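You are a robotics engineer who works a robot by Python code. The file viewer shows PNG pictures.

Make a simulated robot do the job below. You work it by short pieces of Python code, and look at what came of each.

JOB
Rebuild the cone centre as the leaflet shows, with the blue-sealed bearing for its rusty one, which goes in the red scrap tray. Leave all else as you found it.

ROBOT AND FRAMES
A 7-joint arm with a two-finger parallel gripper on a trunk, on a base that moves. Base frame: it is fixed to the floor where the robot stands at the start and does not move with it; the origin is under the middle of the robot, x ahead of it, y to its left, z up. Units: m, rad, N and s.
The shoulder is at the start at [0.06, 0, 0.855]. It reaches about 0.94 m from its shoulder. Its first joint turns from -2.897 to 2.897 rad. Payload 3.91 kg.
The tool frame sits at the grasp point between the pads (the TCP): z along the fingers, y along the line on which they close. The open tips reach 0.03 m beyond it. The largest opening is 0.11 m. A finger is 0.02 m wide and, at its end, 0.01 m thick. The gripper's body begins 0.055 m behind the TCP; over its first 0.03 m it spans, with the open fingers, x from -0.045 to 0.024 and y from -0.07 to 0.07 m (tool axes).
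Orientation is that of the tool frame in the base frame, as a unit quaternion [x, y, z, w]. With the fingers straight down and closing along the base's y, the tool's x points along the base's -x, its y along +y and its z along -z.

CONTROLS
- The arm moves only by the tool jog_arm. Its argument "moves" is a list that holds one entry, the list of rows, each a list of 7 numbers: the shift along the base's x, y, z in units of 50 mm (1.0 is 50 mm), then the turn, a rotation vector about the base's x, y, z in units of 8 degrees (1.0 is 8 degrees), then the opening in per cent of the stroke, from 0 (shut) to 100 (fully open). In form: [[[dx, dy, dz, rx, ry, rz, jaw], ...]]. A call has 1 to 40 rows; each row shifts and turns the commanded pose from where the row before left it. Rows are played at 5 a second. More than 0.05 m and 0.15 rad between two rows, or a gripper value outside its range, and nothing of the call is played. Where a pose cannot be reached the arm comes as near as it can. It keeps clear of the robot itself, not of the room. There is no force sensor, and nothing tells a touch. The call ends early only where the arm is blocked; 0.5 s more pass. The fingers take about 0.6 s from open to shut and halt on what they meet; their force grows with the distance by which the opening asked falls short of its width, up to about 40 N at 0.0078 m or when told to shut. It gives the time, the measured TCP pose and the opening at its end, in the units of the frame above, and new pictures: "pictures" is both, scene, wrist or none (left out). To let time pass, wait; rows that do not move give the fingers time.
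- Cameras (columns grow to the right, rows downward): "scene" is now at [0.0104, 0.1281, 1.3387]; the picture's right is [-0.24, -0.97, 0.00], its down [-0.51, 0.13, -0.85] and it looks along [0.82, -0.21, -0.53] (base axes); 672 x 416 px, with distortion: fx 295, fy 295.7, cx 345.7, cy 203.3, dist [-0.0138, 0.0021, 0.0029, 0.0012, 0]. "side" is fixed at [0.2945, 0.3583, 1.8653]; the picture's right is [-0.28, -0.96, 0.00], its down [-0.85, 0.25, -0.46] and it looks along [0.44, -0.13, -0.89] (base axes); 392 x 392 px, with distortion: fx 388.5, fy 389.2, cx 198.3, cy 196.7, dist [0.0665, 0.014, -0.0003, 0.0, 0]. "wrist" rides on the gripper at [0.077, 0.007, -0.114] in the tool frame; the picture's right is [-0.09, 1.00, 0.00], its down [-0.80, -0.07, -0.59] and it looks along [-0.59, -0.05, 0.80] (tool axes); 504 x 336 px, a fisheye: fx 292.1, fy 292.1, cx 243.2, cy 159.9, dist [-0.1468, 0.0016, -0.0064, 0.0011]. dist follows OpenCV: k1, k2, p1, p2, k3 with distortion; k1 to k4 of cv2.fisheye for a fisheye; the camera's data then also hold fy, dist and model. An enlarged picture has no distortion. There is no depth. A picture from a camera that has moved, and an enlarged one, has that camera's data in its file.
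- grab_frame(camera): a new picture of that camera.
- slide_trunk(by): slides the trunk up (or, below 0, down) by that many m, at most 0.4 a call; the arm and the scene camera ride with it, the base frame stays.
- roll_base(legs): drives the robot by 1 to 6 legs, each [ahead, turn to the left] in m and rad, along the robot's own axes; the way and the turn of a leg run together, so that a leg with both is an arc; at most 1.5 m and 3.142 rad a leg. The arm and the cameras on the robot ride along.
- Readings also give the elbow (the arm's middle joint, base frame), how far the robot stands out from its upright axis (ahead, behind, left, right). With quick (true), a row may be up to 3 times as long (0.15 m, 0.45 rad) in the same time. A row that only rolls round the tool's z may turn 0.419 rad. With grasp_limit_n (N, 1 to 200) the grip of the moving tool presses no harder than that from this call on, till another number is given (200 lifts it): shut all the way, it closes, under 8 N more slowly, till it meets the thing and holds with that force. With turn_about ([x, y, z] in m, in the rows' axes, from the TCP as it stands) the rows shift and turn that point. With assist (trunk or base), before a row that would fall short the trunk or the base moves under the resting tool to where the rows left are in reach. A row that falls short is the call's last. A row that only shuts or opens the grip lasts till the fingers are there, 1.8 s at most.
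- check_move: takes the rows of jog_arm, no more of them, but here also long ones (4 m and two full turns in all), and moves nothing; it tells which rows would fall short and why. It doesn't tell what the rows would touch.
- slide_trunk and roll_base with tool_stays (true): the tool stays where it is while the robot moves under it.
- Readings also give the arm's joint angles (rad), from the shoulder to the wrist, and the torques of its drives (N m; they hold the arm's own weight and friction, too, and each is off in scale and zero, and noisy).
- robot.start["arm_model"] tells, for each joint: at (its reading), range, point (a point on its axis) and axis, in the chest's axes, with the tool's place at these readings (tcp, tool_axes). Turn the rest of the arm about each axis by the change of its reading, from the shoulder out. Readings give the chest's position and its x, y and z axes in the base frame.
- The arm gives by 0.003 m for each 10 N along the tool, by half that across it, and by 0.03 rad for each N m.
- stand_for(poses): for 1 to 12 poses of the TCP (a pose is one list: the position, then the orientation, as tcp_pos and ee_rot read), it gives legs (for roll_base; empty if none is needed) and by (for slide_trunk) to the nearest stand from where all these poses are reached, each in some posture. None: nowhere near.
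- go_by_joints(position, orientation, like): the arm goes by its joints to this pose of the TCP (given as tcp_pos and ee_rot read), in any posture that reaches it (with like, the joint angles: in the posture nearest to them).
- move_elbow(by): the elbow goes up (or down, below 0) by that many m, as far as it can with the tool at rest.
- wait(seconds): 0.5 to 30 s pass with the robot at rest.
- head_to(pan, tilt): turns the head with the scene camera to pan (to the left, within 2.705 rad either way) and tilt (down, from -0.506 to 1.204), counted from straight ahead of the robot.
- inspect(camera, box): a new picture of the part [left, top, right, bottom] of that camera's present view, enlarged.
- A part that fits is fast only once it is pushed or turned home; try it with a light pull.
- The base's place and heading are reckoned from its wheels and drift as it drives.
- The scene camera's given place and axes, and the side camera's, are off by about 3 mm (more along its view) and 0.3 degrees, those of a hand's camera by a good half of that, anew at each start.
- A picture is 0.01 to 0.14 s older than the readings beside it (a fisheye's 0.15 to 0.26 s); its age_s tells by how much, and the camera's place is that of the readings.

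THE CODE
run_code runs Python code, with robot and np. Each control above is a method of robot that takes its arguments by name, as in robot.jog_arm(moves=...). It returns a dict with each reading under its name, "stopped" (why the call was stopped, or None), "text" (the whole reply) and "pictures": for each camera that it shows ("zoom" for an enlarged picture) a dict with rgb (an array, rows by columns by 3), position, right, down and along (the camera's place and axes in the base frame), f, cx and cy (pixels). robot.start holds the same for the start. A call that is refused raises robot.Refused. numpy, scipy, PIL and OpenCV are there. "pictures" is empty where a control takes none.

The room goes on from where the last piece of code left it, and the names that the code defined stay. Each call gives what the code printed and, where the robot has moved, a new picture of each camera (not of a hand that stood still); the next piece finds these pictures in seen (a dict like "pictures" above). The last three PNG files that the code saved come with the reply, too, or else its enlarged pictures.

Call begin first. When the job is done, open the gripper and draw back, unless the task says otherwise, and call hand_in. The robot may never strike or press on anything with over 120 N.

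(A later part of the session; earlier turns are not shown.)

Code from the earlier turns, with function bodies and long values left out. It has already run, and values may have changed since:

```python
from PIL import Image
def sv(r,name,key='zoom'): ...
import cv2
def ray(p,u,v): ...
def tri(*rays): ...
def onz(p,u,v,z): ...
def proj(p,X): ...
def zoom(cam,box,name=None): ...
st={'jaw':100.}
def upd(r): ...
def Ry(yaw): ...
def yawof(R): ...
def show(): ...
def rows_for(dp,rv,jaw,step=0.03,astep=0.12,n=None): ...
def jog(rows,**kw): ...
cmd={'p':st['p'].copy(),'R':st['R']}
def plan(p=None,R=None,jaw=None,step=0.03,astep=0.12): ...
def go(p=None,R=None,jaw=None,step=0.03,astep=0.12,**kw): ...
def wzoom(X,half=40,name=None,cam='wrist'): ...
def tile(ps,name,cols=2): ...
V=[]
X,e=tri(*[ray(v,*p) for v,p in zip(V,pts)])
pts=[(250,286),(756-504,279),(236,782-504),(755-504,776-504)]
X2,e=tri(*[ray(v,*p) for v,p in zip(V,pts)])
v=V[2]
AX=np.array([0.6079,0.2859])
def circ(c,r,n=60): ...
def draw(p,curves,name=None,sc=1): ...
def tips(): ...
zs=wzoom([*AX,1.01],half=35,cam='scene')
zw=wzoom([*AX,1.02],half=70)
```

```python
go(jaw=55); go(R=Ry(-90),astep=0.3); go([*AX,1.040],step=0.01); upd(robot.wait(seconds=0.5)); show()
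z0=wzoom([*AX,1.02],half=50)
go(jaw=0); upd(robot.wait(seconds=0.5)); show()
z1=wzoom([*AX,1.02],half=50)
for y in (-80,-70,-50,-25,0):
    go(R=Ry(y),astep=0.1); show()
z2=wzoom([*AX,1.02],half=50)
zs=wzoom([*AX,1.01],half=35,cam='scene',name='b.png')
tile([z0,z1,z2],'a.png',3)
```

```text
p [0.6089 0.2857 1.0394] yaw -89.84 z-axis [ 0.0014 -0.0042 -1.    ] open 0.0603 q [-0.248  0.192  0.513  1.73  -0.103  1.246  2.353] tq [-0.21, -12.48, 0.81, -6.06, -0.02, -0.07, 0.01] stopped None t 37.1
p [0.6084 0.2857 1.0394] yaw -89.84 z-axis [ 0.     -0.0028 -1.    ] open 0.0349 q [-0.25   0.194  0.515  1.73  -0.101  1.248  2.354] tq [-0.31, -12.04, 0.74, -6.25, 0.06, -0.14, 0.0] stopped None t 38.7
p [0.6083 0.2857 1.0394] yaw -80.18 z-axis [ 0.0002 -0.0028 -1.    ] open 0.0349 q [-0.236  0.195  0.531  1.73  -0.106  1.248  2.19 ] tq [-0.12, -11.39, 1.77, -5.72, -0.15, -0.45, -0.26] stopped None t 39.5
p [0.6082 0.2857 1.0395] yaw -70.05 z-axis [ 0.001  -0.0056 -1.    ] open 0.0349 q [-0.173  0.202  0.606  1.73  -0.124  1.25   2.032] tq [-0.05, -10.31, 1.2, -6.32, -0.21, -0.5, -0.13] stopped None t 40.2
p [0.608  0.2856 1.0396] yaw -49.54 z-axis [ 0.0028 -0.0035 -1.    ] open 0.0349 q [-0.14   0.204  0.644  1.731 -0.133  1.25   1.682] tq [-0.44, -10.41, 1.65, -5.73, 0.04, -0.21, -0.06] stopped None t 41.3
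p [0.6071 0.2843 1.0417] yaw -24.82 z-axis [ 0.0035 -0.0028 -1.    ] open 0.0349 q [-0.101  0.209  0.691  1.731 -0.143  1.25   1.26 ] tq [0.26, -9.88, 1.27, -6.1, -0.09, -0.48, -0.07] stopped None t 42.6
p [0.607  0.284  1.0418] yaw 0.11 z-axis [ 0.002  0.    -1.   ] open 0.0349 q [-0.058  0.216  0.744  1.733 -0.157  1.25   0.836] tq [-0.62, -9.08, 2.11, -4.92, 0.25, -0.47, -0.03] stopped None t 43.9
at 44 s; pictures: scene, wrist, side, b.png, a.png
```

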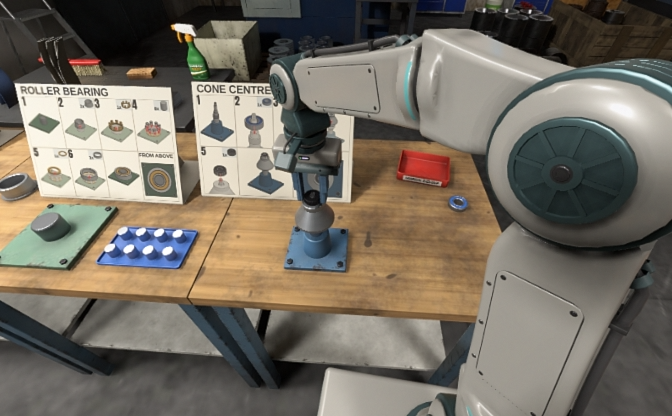

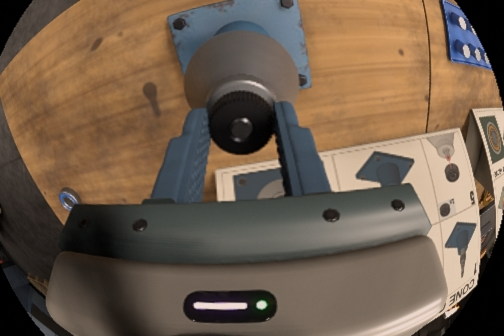

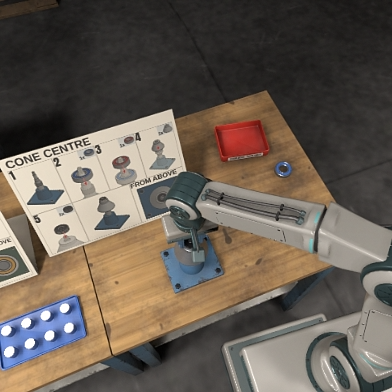

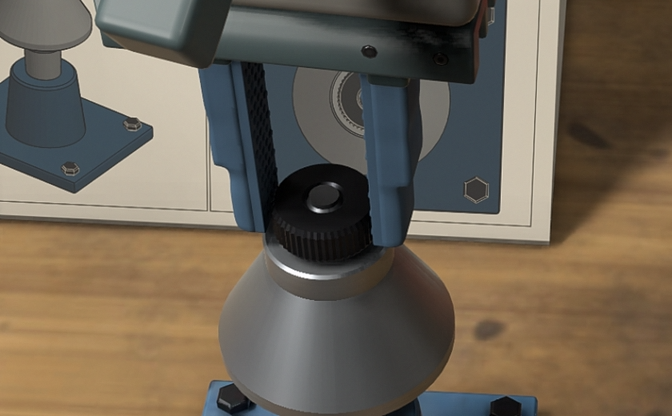

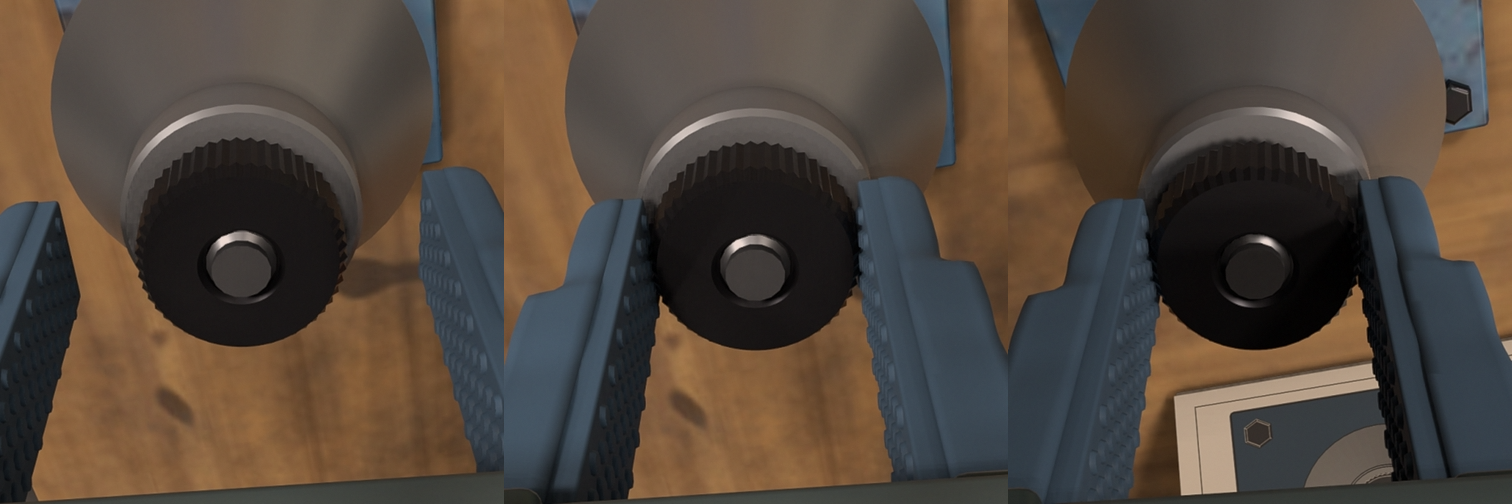

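```python
turn=90
Z=[]
for y in (45,90,135,180):
    turn+=45
    go([*AX,1.040+0.002*turn/360],R=Ry(y),astep=0.14); show()
z2=wzoom([*AX,1.02],half=50,name='a.png')
zs=wzoom([*AX,1.01],half=35,cam='scene',name='b.png')
```

```text
p [0.6069 0.2849 1.0412] yaw 45.28 z-axis [-0.0008  0.0018 -1.    ] open 0.0349 q [ 0.065  0.248  0.901  1.733 -0.204  1.258  0.093] tq [-0.44, -8.83, 2.7, -5.18, 0.06, -0.67, 0.02] stopped None t 45.4
p [0.6073 0.2848 1.0414] yaw 90.16 z-axis [ 0.  0. -1.] open 0.0349 q [ 0.183  0.295  1.066  1.73  -0.271  1.278 -0.63 ] tq [-1.45, -9.57, 3.88, -5.57, 0.45, -0.53, -0.1] stopped None t 47.0
p [0.6088 0.2854 1.0413] yaw 135.18 z-axis [ 0.0055 -0.0023 -1.    ] open 0.0349 q [ 0.281  0.367  1.234  1.73  -0.363  1.304 -1.326] tq [-0.73, -9.19, 4.82, -5.21, 0.26, -0.46, -0.02] stopped None t 48.6
p [0.6091 0.2857 1.0415] yaw -179.89 z-axis [-0.002 -0.    -1.   ] open 0.0349 q [ 0.358  0.511  1.438  1.724 -0.517  1.374 -1.969] tq [-1.41, -10.03, 6.69, -4.8, 0.25, -0.7, -0.05] stopped None t 50.2
at 50 s; pictures: scene, wrist, side, a.png, b.png
```

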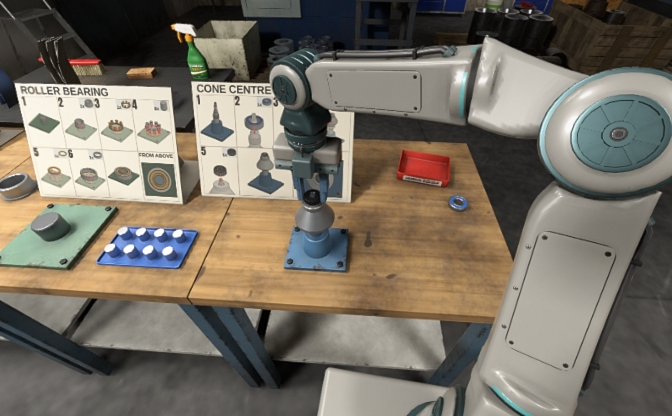

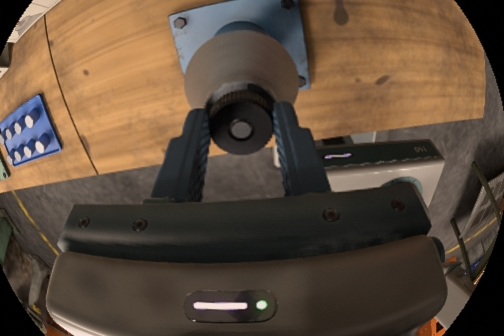

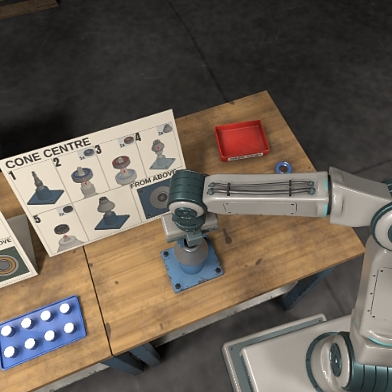

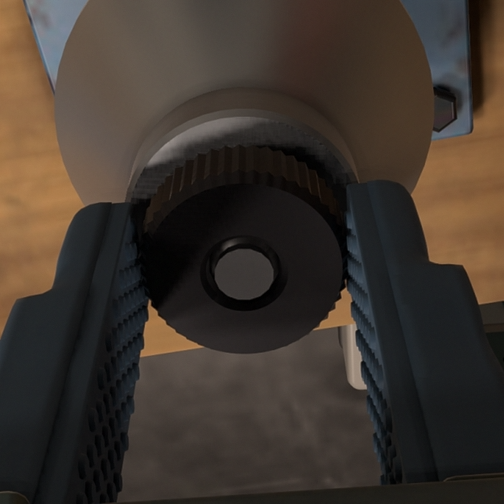

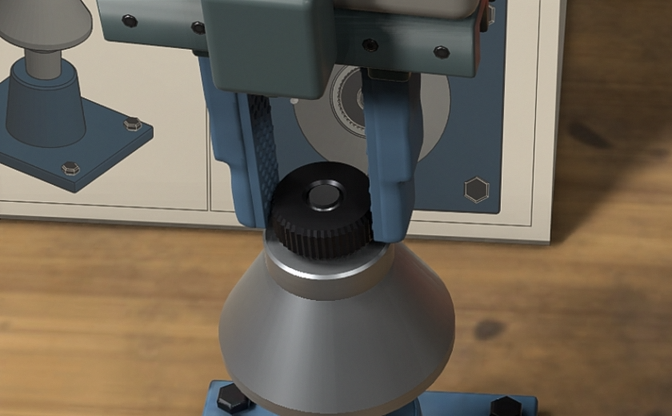

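```python
import datetime; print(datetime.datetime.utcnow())
PITCH=0.00175; ZN=1.040
def spin(y0,y1,z0,z1,jaw=None,dstep=10,xy=None,**kw):
    # turn the tool about the vertical, from yaw y0 to y1, while z goes to z1
    if jaw is not None: st['jaw']=jaw
    xy=AX if xy is None else xy
    n=int(np.ceil(abs(y1-y0)/dstep)); p=np.array([*xy,z1]); dp=p-cmd['p']
    rows=[list(map(float,np.r_[dp/n/0.05,0,0,(y1-y0)/n/8,st['jaw']])) for _ in range(n)]
    r=jog(rows,**kw); cmd['p']=p; cmd['R']=Ry(y1); return r
def pull(d=0.004):
    z=cmd['p'][2]; a=st['p'][2]; t0=np.array(st['r']['joint torques'])
    go([*cmd['p'][:2],z+d]); b=st['p'][2]; t1=np.array(st['r']['joint torques'])
    print('  pull: z %.4f -> %.4f (cmd %.4f)'%(a,b,z+d),t1-t0)
    free=(b-a)>d*0.6
    if not free: go([*cmd['p'][:2],z])
    return free
def unstroke():
    global turn
    go(jaw=50); z=ZN+PITCH*turn/360
    spin(180,-90,z,z,dstep=20); go(jaw=0); print('  grip',st['o'],st['p'])
    turn+=270
    spin(-90,180,z,ZN+PITCH*turn/360,dstep=8); print(turn,end=' '); show()
    return pull()
print(pull())
Z=[]
for i in range(2):
    f=unstroke(); Z.append(wzoom([*AX,1.01],half=25,cam='scene'))
    if f: break
tile(Z,'a.png'); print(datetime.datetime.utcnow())
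```

```text
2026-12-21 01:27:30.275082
  pull: z 1.0415 -> 1.0415 (cmd 1.0455) [ 0.02 -2.03  0.89 -3.35 -0.39 -0.11 -0.02]
False
  grip 0.035 [0.6079 0.2876 1.0402]
540 p [0.6099 0.2849 1.0406] yaw -179.89 z-axis [ 0.002 -0.002 -1.   ] open 0.035 q [ 0.353  0.494  1.419  1.728 -0.504  1.361 -1.983] tq [-0.42, -10.8, 6.18, -6.12, -0.02, -0.43, -0.01] stopped None t 63.8
  pull: z 1.0406 -> 1.0406 (cmd 1.0466) [ 0.15 -2.9   2.34 -2.76 -0.03 -0.09 -0.08]
  grip 0.035 [0.6085 0.2864 1.0395]
810 p [0.6075 0.2859 1.0408] yaw -179.89 z-axis [ 0.004  0.002 -1.   ] open 0.035 q [ 0.354  0.476  1.403  1.733 -0.483  1.346 -2.   ] tq [-0.35, -10.57, 5.88, -5.76, -0.05, -0.06, -0.02] stopped None t 77.0
  pull: z 1.0408 -> 1.0408 (cmd 1.0479) [-0.63 -2.94  1.56 -2.96  0.1  -0.31  0.  ]
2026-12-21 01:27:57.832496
at 78 s; pictures: scene, wrist, side, a.png
```

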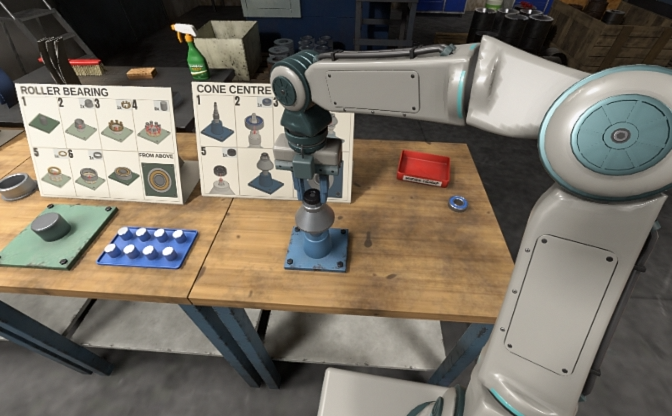

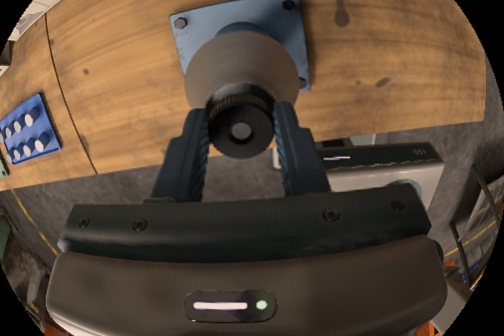

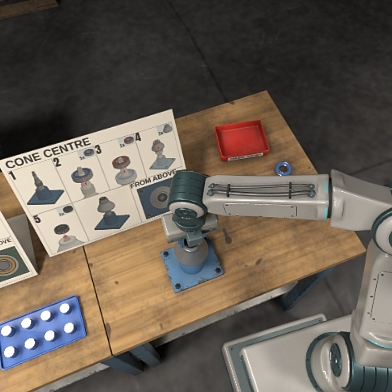

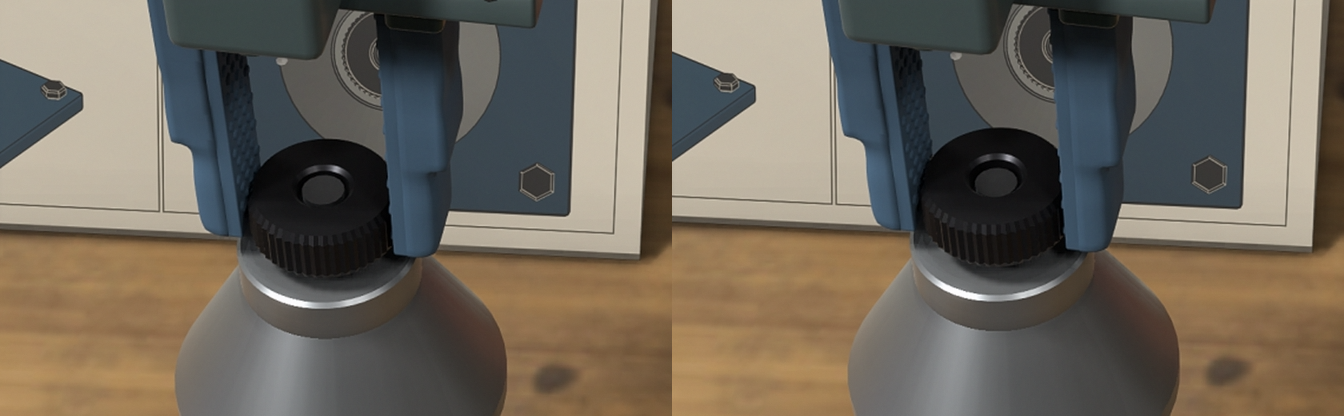

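```python
def sync():
    cmd['p']=st['p'].copy()
def settle(p,n=2,tol=0.0008):
    p=np.array(p,float)
    for i in range(n):
        e=p-st['p']
        if np.linalg.norm(e)<tol: break
        jog(rows_for(e,np.zeros(3),st['jaw']))
    cmd['p']=p.copy()
def unstroke(deg=270):
    global turn
    go(jaw=50); z=ZN+PITCH*turn/360
    spin(180,180-deg,z,z,dstep=20); print('  free err',st['p']-[*AX,z]); settle([*AX,z],n=1,tol=0.0012)
    go(jaw=0); print('  grip',st['o'],st['p'])
    turn+=deg
    spin(180-deg,180,z,ZN+PITCH*turn/360,dstep=8); print(turn,end=' '); show()
    return pull(0.003)
Z=[]
for i in range(3):
    f=unstroke(); Z.append(wzoom([*AX,1.01],half=25,cam='scene'))
    if f: break
tile(Z,'a.png'); print(st['r']['chest position'])
```

```text
free err [-0.0004  0.0002 -0.0037]
  grip 0.035 [0.6084 0.286  1.0449]
1080 p [0.609  0.2847 1.0458] yaw 179.66 z-axis [ 0.002  0.004 -1.   ] open 0.035 q [ 0.344  0.45   1.375  1.723 -0.456  1.346 -2.018] tq [-0.95, -9.11, 4.36, -4.46, 0.02, 0.02, -0.02] stopped None t 90.6
  pull: z 1.0458 -> 1.0458 (cmd 1.0482) [ 0.96 -2.48  1.41 -2.06  0.02 -0.16 -0.01]
  free err [ 0.0003  0.0004 -0.0016]
  grip 0.0353 [0.6083 0.2857 1.0452]
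1350 p [0.6098 0.2851 1.0475] yaw 179.89 z-axis [ 0.002  0.004 -1.   ] open 0.0353 q [ 0.332  0.419  1.335  1.717 -0.419  1.337 -2.054] tq [-0.34, -9.49, 4.68, -4.97, 0.07, -0.1, -0.03] stopped None t 103.5
  pull: z 1.0475 -> 1.0475 (cmd 1.0496) [-0.06 -1.3   1.22 -2.3  -0.17 -0.08 -0.03]
  free err [ 0.0009  0.0001 -0.001 ]
  grip 0.0351 [0.6069 0.2857 1.0469]
1620 p [0.6068 0.2858 1.0474] yaw -179.89 z-axis [ 0.002 -0.002 -1.   ] open 0.0351 q [ 0.314  0.4    1.304  1.719 -0.4    1.332 -2.075] tq [-0.28, -9.26, 4.01, -5.22, -0.05, 0.09, -0.02] stopped None t 116.8
  pull: z 1.0474 -> 1.0492 (cmd 1.0509) [-0.58 -1.75  0.88 -0.38  0.3   0.01  0.05]
[0.2064, 0.0016, 0.955]
at 118 s; pictures: scene, wrist, side, a.png
```

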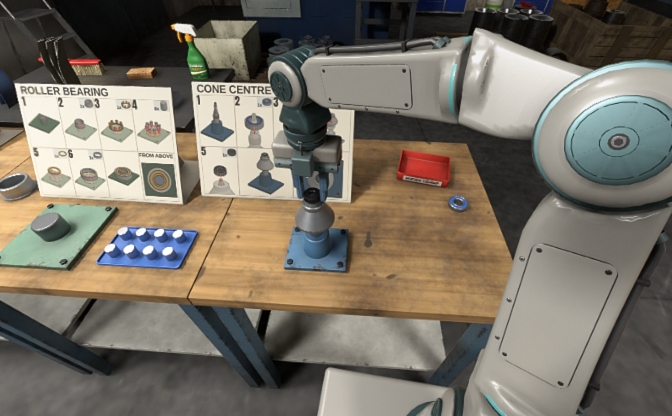

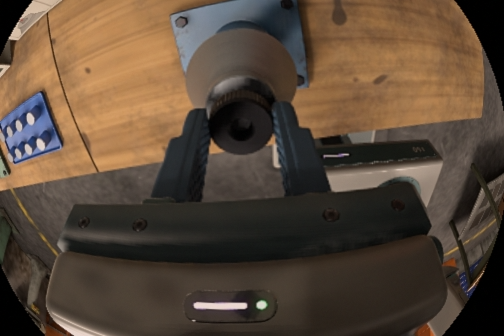

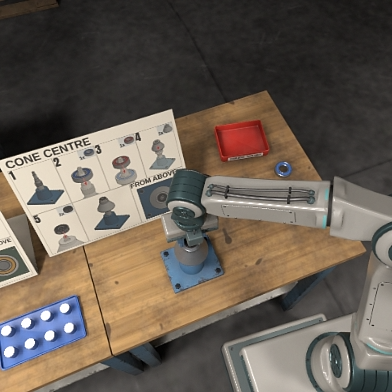

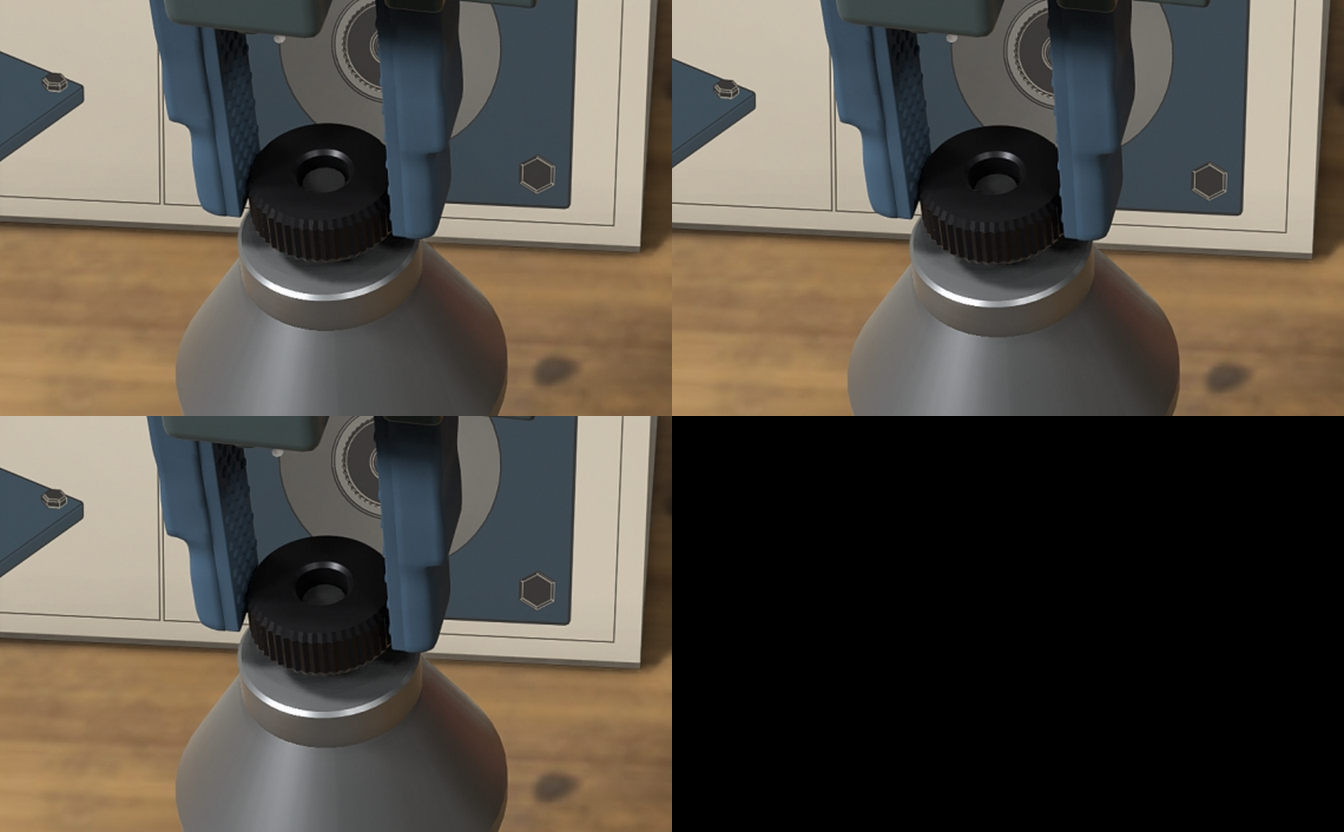

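```python
print(f,cmd['p']); show()
a=wzoom([*AX,1.01],half=25,cam='scene')
f=pull(0.003); show()
b=wzoom([*AX,1.01],half=25,cam='scene'); tile([a,b],'a.png')
```

```text
False [0.6079 0.2859 1.0479]
p [0.6081 0.2856 1.0469] yaw 179.89 z-axis [ 0.006 -0.002 -1.   ] open 0.0351 q [ 0.318  0.396  1.306  1.723 -0.4    1.326 -2.073] tq [-1.07, -9.66, 4.41, -5.05, 0.43, 0.27, 0.01] stopped None t 117.8
  pull: z 1.0469 -> 1.0495 (cmd 1.0509) [ 1.05 -1.79  0.93 -0.75 -0.13 -0.23  0.  ]
p [0.6079 0.2857 1.0495] yaw 179.89 z-axis [ 0.004 -0.002 -1.   ] open 0.0351 q [ 0.316  0.396  1.304  1.716 -0.398  1.333 -2.073] tq [-0.02, -11.45, 5.34, -5.8, 0.3, 0.04, 0.01] stopped None t 118.4
at 118 s; pictures: scene, wrist, side, a.png
```

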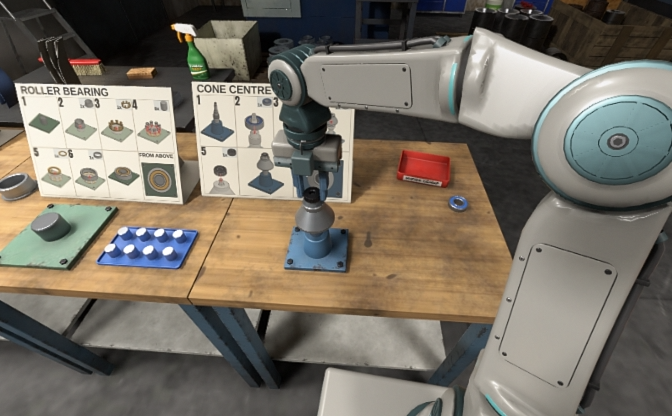

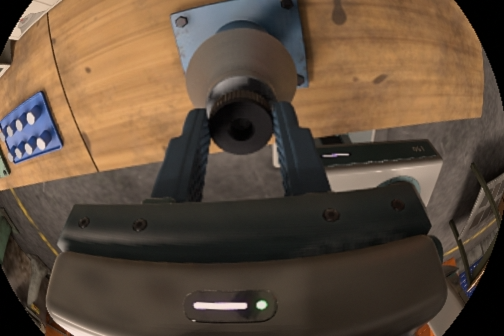

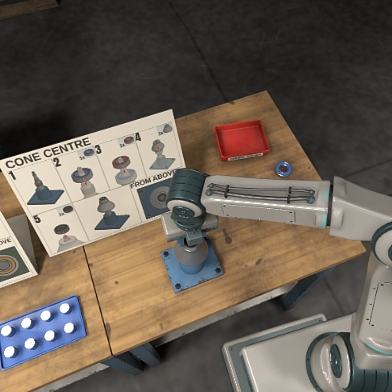

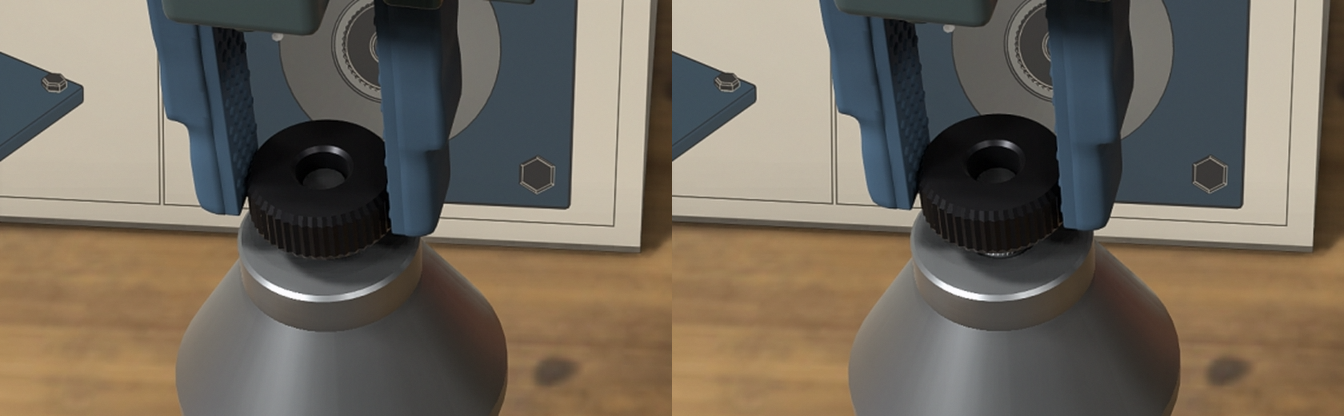

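```python
go([*AX,1.056],step=0.003); show()
go([*AX,1.064],step=0.004); show()
a=wzoom([*AX,1.02],half=25,cam='scene')
go([*AX,1.085],step=0.01); show()
spin(180,0,1.085,1.085,dstep=15); show()
b=wzoom([*AX,1.02],half=25,cam='scene'); tile([a,b],'a.png')
c=wzoom([*AX,1.035],half=55,name='b.png')
```

```text
p [0.6077 0.2871 1.054 ] yaw 179.89 z-axis [ 0.004 -0.    -1.   ] open 0.0351 q [ 0.318  0.393  1.309  1.703 -0.393  1.347 -2.079] tq [-0.37, -10.59, 4.41, -6.11, 0.0, 0.01, -0.02] stopped None t 119.1
p [0.6076 0.2852 1.0631] yaw 179.89 z-axis [ 0.004 -0.002 -1.   ] open 0.0351 q [ 0.325  0.384  1.316  1.688 -0.384  1.367 -2.086] tq [-0.38, -10.27, 4.21, -6.14, 0.02, 0.0, 0.01] stopped None t 120.0
p [0.6069 0.2848 1.0849] yaw 179.89 z-axis [ 0.004 -0.002 -1.   ] open 0.0351 q [ 0.337  0.386  1.349  1.634 -0.382  1.428 -2.087] tq [-0.33, -9.56, 4.1, -6.39, -0.08, 0.01, 0.03] stopped None t 121.1
p [0.6084 0.2861 1.0829] yaw -0.23 z-axis [-0.004  0.    -1.   ] open 0.0351 q [-0.096  0.19   0.696  1.628 -0.124  1.37   0.813] tq [-0.35, -11.22, 0.93, -6.68, 0.03, 0.01, -0.07] stopped None t 123.8
at 124 s; pictures: scene, wrist, side, a.png, b.png
```

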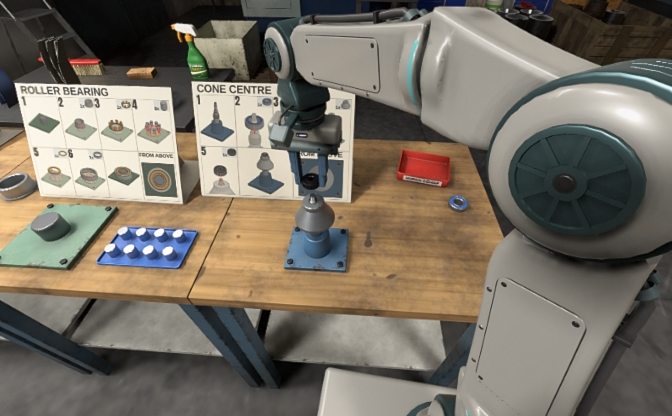

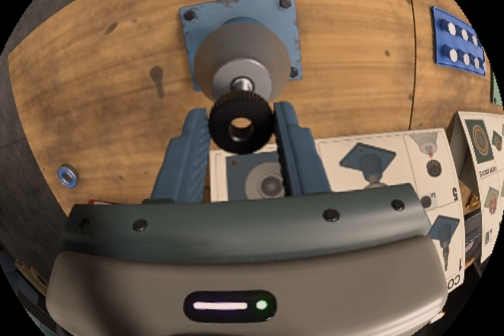

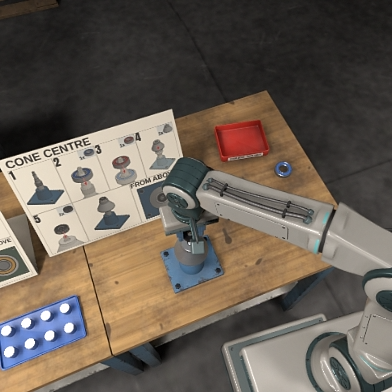

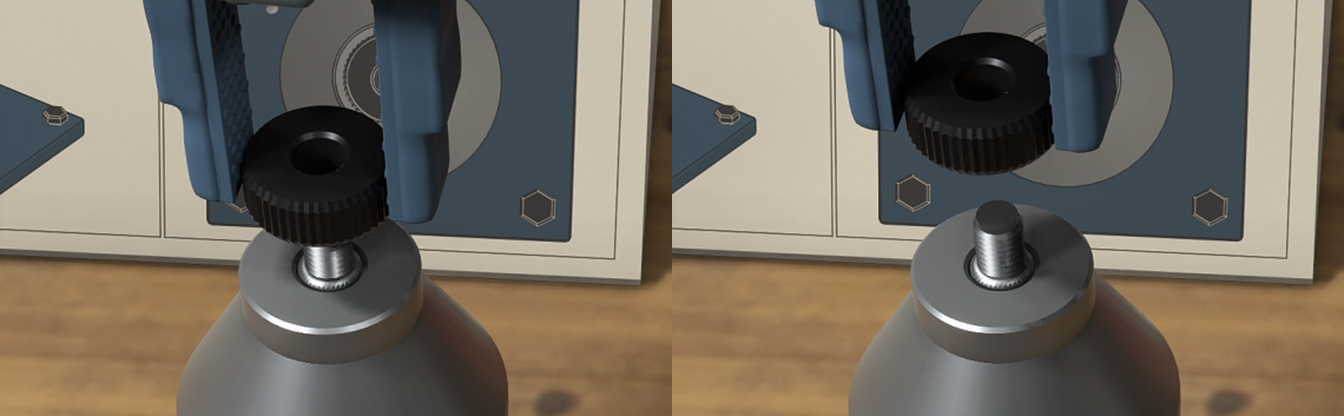

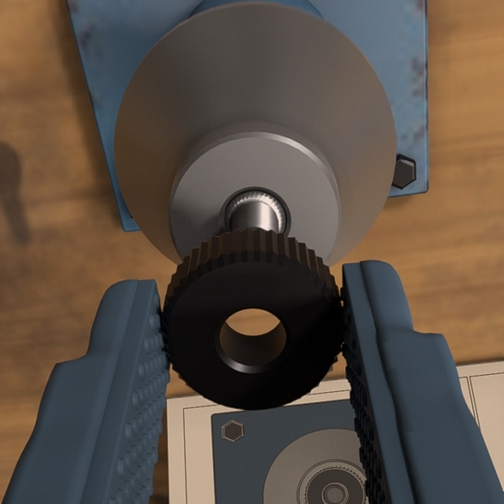

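```python
nutref=c
def tq(): return np.array(st['r']['joint torques'])
def descend(zmin,step=0.0015,lagmax=0.0028,verbose=True):
    xy=cmd['p'][:2].copy(); off=st['p'][2]-cmd['p'][2]; t0=tq()
    while cmd['p'][2]-step>=zmin-1e-6:
        go([*xy,cmd['p'][2]-step]); lag=st['p'][2]-cmd['p'][2]
        if verbose: print('%.4f'%cmd['p'][2],st['p'],'lag %.1f'%(lag*1e3),tq()-t0)
        if lag>lagmax: return True
    return False
NP=np.array([0.60,-0.03])
go([*NP,1.085]); go([*NP,0.90]); settle([*NP,0.89]); go([*NP,0.882]); show()
print(descend(0.862))
```

```text
p [ 0.5997 -0.0318  0.8816] yaw -0.11 z-axis [-0.002 -0.002 -1.   ] open 0.0351 q [ 0.295  0.115  0.208  2.321 -0.038  0.712 -0.059] tq [-0.61, -9.89, 0.18, -5.01, -0.04, -0.06, 0.02] stopped None t 130.1
0.8805 [ 0.5997 -0.0305  0.8811] lag 0.6 [-0.12 -0.12 -0.6   0.27 -0.01 -0.02  0.01]
0.8790 [ 0.6003 -0.0313  0.8799] lag 0.9 [ 0.33 -0.46 -0.34  0.24  0.09  0.08  0.03]
0.8775 [ 0.6003 -0.0313  0.8798] lag 2.3 [ 0.31  0.18 -0.11  0.34 -0.03  0.01  0.04]
0.8760 [ 0.6    -0.0302  0.877 ] lag 1.0 [ 0.39  0.02 -0.52  0.5   0.13 -0.04 -0.09]
0.8745 [ 0.6004 -0.0317  0.8752] lag 0.7 [-0.28 -0.37 -0.74  0.06  0.05  0.07  0.01]
0.8730 [ 0.6008 -0.0302  0.8743] lag 1.3 [ 0.16  0.15 -0.5   0.53 -0.02 -0.08  0.  ]
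0.8715 [ 0.601  -0.0302  0.874 ] lag 2.5 [ 0.55  1.72 -0.05  0.85  0.15 -0.09 -0.09]
0.8700 [ 0.601  -0.0303  0.874 ] lag 4.0 [ 0.44  3.   -0.02  1.63  0.16 -0.19 -0.03]
True
at 134 s; pictures: scene, wrist, side
```

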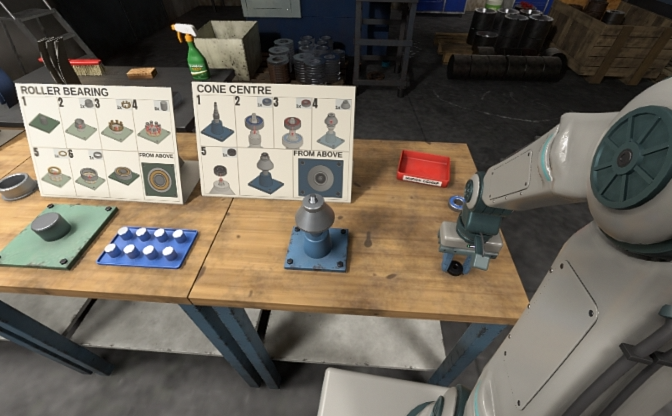

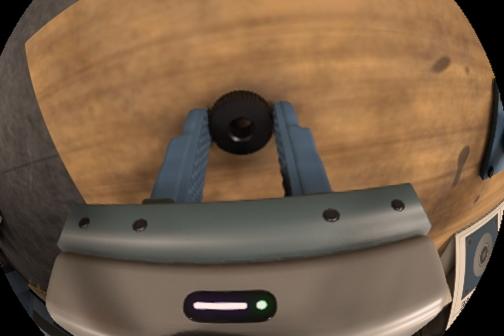

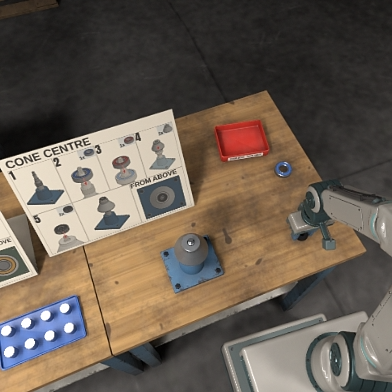

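```python
go([*NP,0.8725]); show(); nutgrip=(st['p'].copy(),0)
go(jaw=55); show(); a=wzoom([*NP,0.85],half=50)
go([*NP,0.93],step=0.015); b=wzoom([*NP,0.85],half=50); tile([a,b],'a.png')
go([*NP,1.08]); go([*AX,1.08],jaw=65); settle([*AX,1.07]); show()
zs=wzoom([*AX,0.98],half=35,cam='scene')
off=np.array([0,0,0])
draw(zs,[circ([*AX,1.0217],.005),circ([*AX,1.008],.0215),circ([*AX,0.995],.0215),circ([*AX,0.95],.043)],'b.png',2)
```

```text
p [ 0.6008 -0.0303  0.8741] yaw 0.11 z-axis [-0.002 -0.002 -1.   ] open 0.0351 q [ 0.375  0.14   0.297  2.325 -0.066  0.686 -0.031] tq [0.04, -10.3, 0.02, -4.44, 0.11, 0.06, -0.02] stopped None t 134.8
p [ 0.6006 -0.0303  0.8741] yaw -0.34 z-axis [-0.002  0.    -1.   ] open 0.0609 q [ 0.375  0.138  0.295  2.327 -0.065  0.684 -0.026] tq [0.04, -9.99, 0.43, -4.4, -0.03, -0.03, -0.02] stopped None t 135.4
p [0.6096 0.2858 1.0684] yaw -0.46 z-axis [-0.002  0.    -1.   ] open 0.0719 q [-0.045  0.206  0.757  1.667 -0.145  1.328  0.833] tq [-0.48, -11.2, 1.22, -5.86, 0.03, -0.06, 0.03] stopped None t 141.8
at 142 s; pictures: scene, wrist, side, a.png, b.png
```

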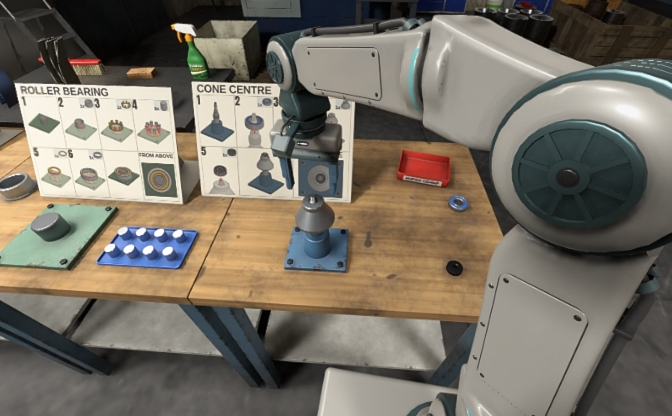

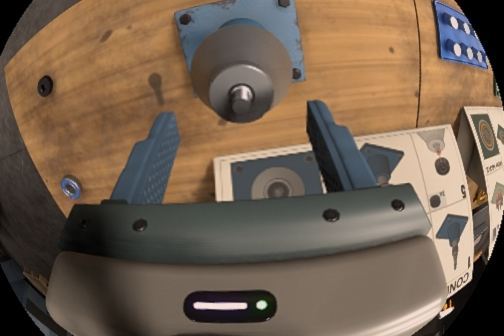

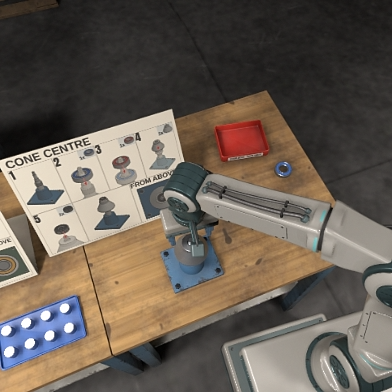

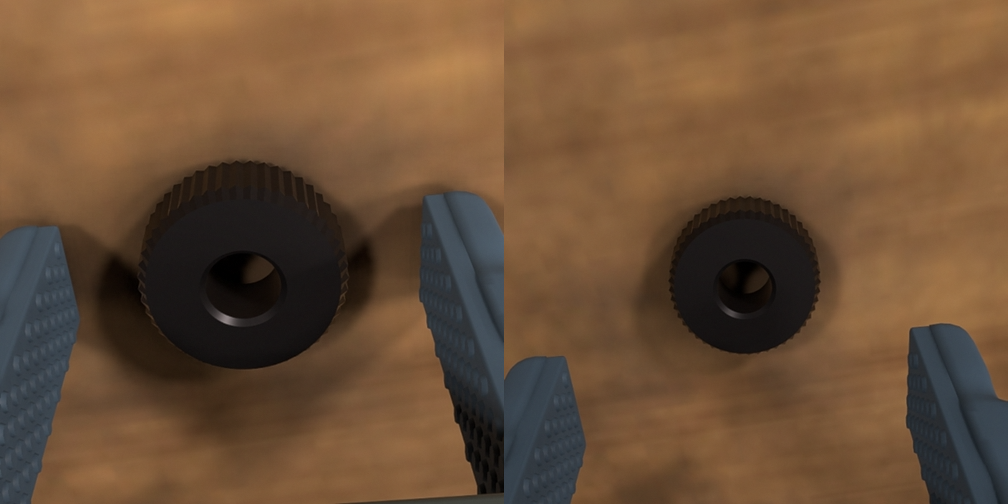

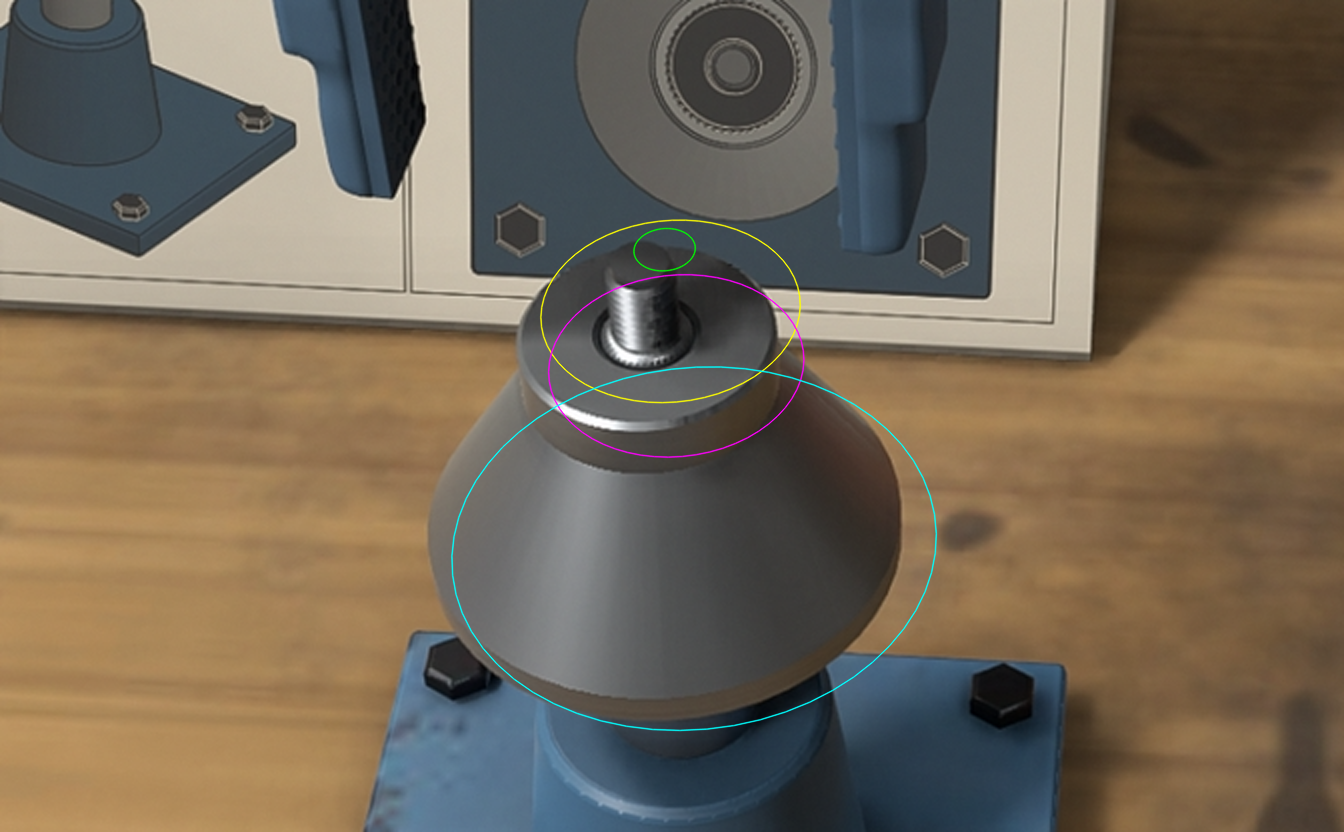

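```python
go([*AX,1.035],step=0.01); settle([*AX,1.030]); go([*AX,1.027]); show()
a=wzoom([*AX,1.0],half=55); a2=wzoom([*AX,0.99],half=30,cam='scene')
go(jaw=0); show(); conegrip0=st['p'].copy(); t0=tq()
b=wzoom([*AX,1.0],half=55)
for z in (1.030,1.034,1.040):
    go([*AX,z],step=0.003); print(z,st['p'],st['o'],tq()-t0)
c=wzoom([*AX,1.01],half=55); b2=wzoom([*AX,0.99],half=30,cam='scene')
tile([a,b,c],'a.png',3); tile([a2,b2],'b.png')
```

```text
p [0.6072 0.2862 1.0283] yaw -0.46 z-axis [-0.002  0.    -1.   ] open 0.0719 q [-0.056  0.227  0.745  1.765 -0.164  1.215  0.852] tq [-0.36, -11.97, 2.03, -6.07, 0.05, -0.07, 0.0] stopped None t 144.2
p [0.6072 0.2863 1.0283] yaw -0.46 z-axis [-0.002  0.    -1.   ] open 0.0436 q [-0.058  0.227  0.745  1.763 -0.164  1.216  0.853] tq [-0.56, -11.67, 1.69, -5.98, 0.06, -0.19, 0.02] stopped None t 145.2
1.03 [0.6073 0.2863 1.0283] 0.0436 [-0.12 -2.09  0.46 -2.58  0.    0.15 -0.07]
1.034 [0.6058 0.2867 1.0322] 0.0436 [ 0.31 -2.93  0.66 -2.35  0.06  0.06 -0.07]
1.04 [0.6061 0.2856 1.0377] 0.0436 [ 0.43 -3.3   1.02 -2.7   0.11 -0.27 -0.05]
at 147 s; pictures: scene, wrist, side, a.png, b.png
```

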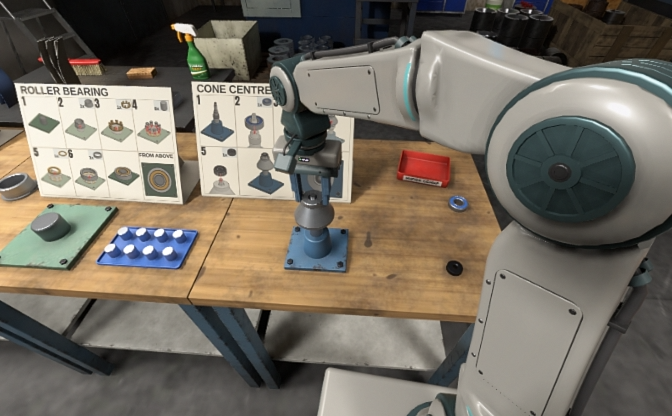

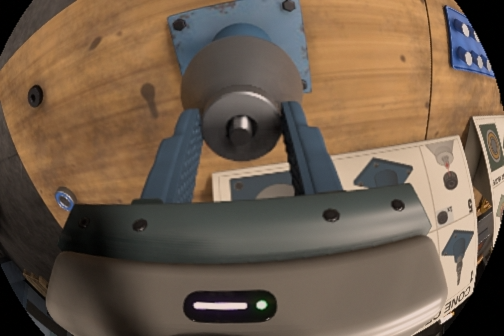

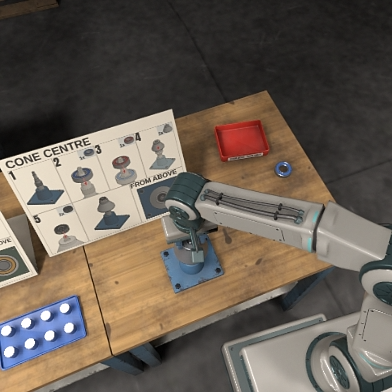

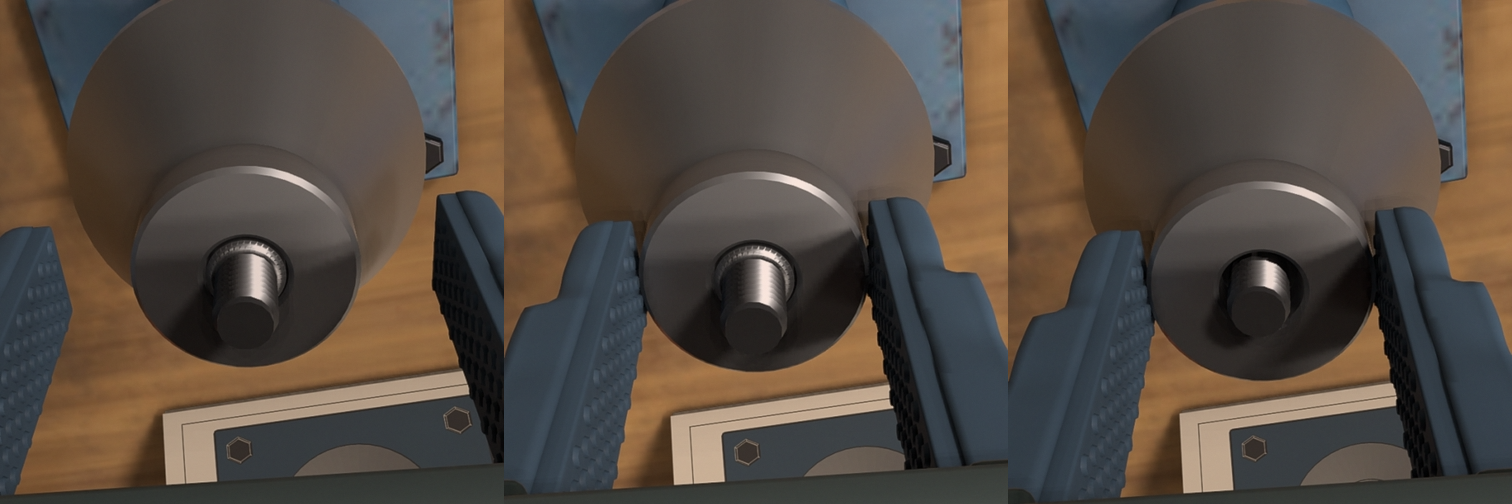

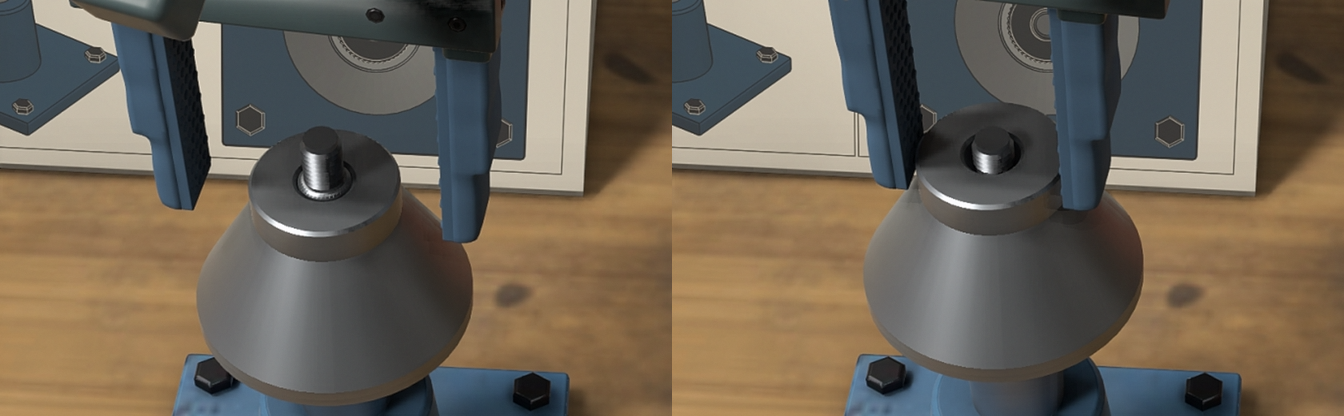

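```python
for z in (1.05,1.06,1.075,1.09,1.105,1.125):
    go([*AX,z],step=0.004); print(z,st['p'],st['o'],tq()-t0)
    if abs(st['p'][2]-z)>0.006: break
coneref=wzoom([*AX,1.09],half=55,name='a.png'); b2=wzoom([*AX,1.01],half=40,cam='scene',name='b.png')
```

```text
1.05 [0.6059 0.2871 1.0476] 0.0436 [-0.12 -2.95  1.25 -2.43  0.27  0.19 -0.06]
1.06 [0.6062 0.2871 1.0594] 0.0436 [-0.03 -2.32  0.53 -2.33  0.    0.19  0.01]
1.075 [0.6083 0.2864 1.0753] 0.0436 [ 0.26 -2.43  0.33 -2.51  0.    0.13 -0.02]
1.09 [0.6074 0.2872 1.091 ] 0.0436 [-0.03 -2.78  0.08 -2.33 -0.03  0.14 -0.01]
1.105 [0.607  0.2862 1.1062] 0.0436 [ 0.45 -2.7  -0.01 -2.36 -0.07  0.19 -0.07]
1.125 [0.6075 0.2858 1.1245] 0.0436 [ 0.2  -2.93  0.09 -2.6  -0.03  0.13  0.02]
at 155 s; pictures: scene, wrist, side, a.png, b.png
```

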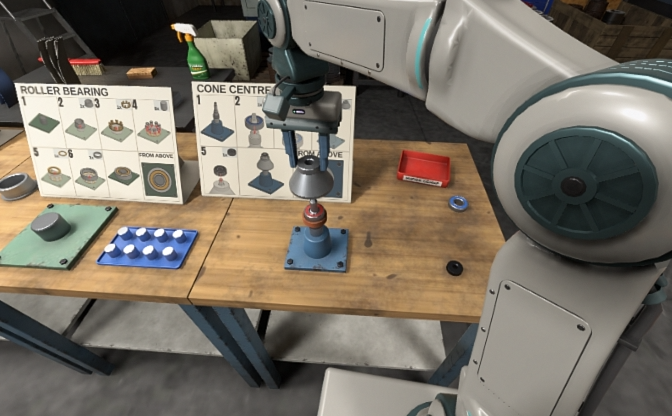

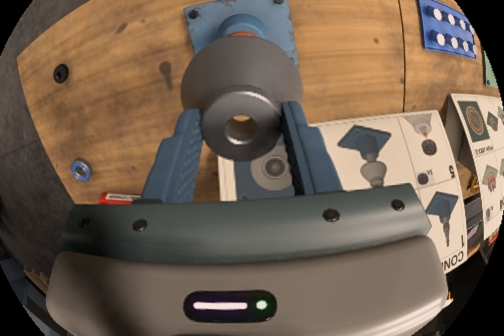

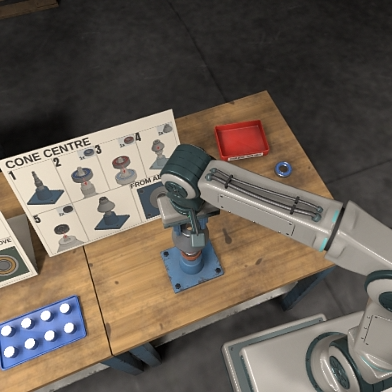

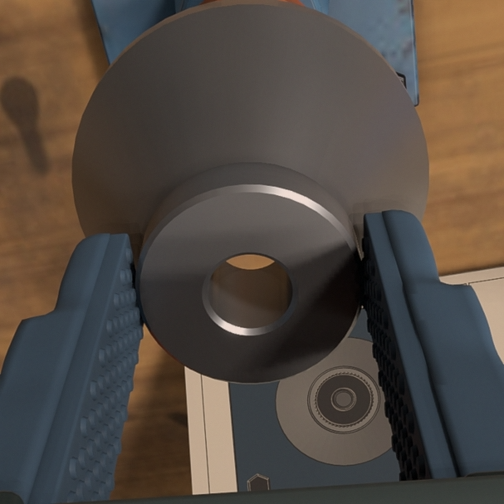

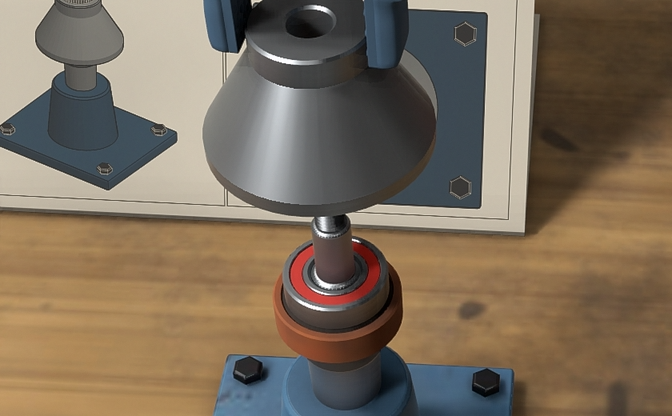

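```python
CP=np.array([0.61,0.11])
go([*CP,1.125],step=0.015); go([*CP,0.94],step=0.02); settle([*CP,0.93]); go([*CP,0.922]); show()
print(descend(0.900,lagmax=0.0035))
```

```text
p [0.6107 0.1108 0.924 ] yaw -0.46 z-axis [-0.002  0.    -1.   ] open 0.0436 q [ 0.162  0.105  0.494  2.194 -0.066  0.857  0.379] tq [-0.42, -11.49, 0.25, -7.5, -0.04, -0.16, 0.03] stopped None t 162.0
0.9205 [0.6125 0.1115 0.9212] lag 0.7 [-0.21 -0.82 -0.08  0.43  0.04  0.13 -0.01]
0.9190 [0.6125 0.1118 0.9214] lag 2.4 [-0.02 -0.55  0.07  0.08  0.03  0.09  0.03]
0.9175 [0.6107 0.1103 0.9189] lag 1.4 [-0.15 -0.64  0.2   0.06  0.01  0.2  -0.01]
0.9160 [0.6104 0.1118 0.9163] lag 0.3 [ 0.27 -1.19  0.12  0.24  0.04  0.07  0.01]
0.9145 [0.6121 0.109  0.9147] lag 0.2 [ 0.64 -0.79  0.15  0.27  0.07  0.13 -0.05]
0.9130 [0.6114 0.1095 0.9145] lag 1.5 [ 0.13 -0.57  0.18  0.61  0.02  0.03  0.  ]
0.9115 [0.6111 0.1095 0.9145] lag 3.0 [-0.28  1.32 -0.22  1.89  0.01  0.36 -0.08]
0.9100 [0.6109 0.1095 0.9145] lag 4.5 [-0.32  2.86 -0.54  2.62 -0.19  0.14  0.06]
True
at 166 s; pictures: scene, wrist, side
```

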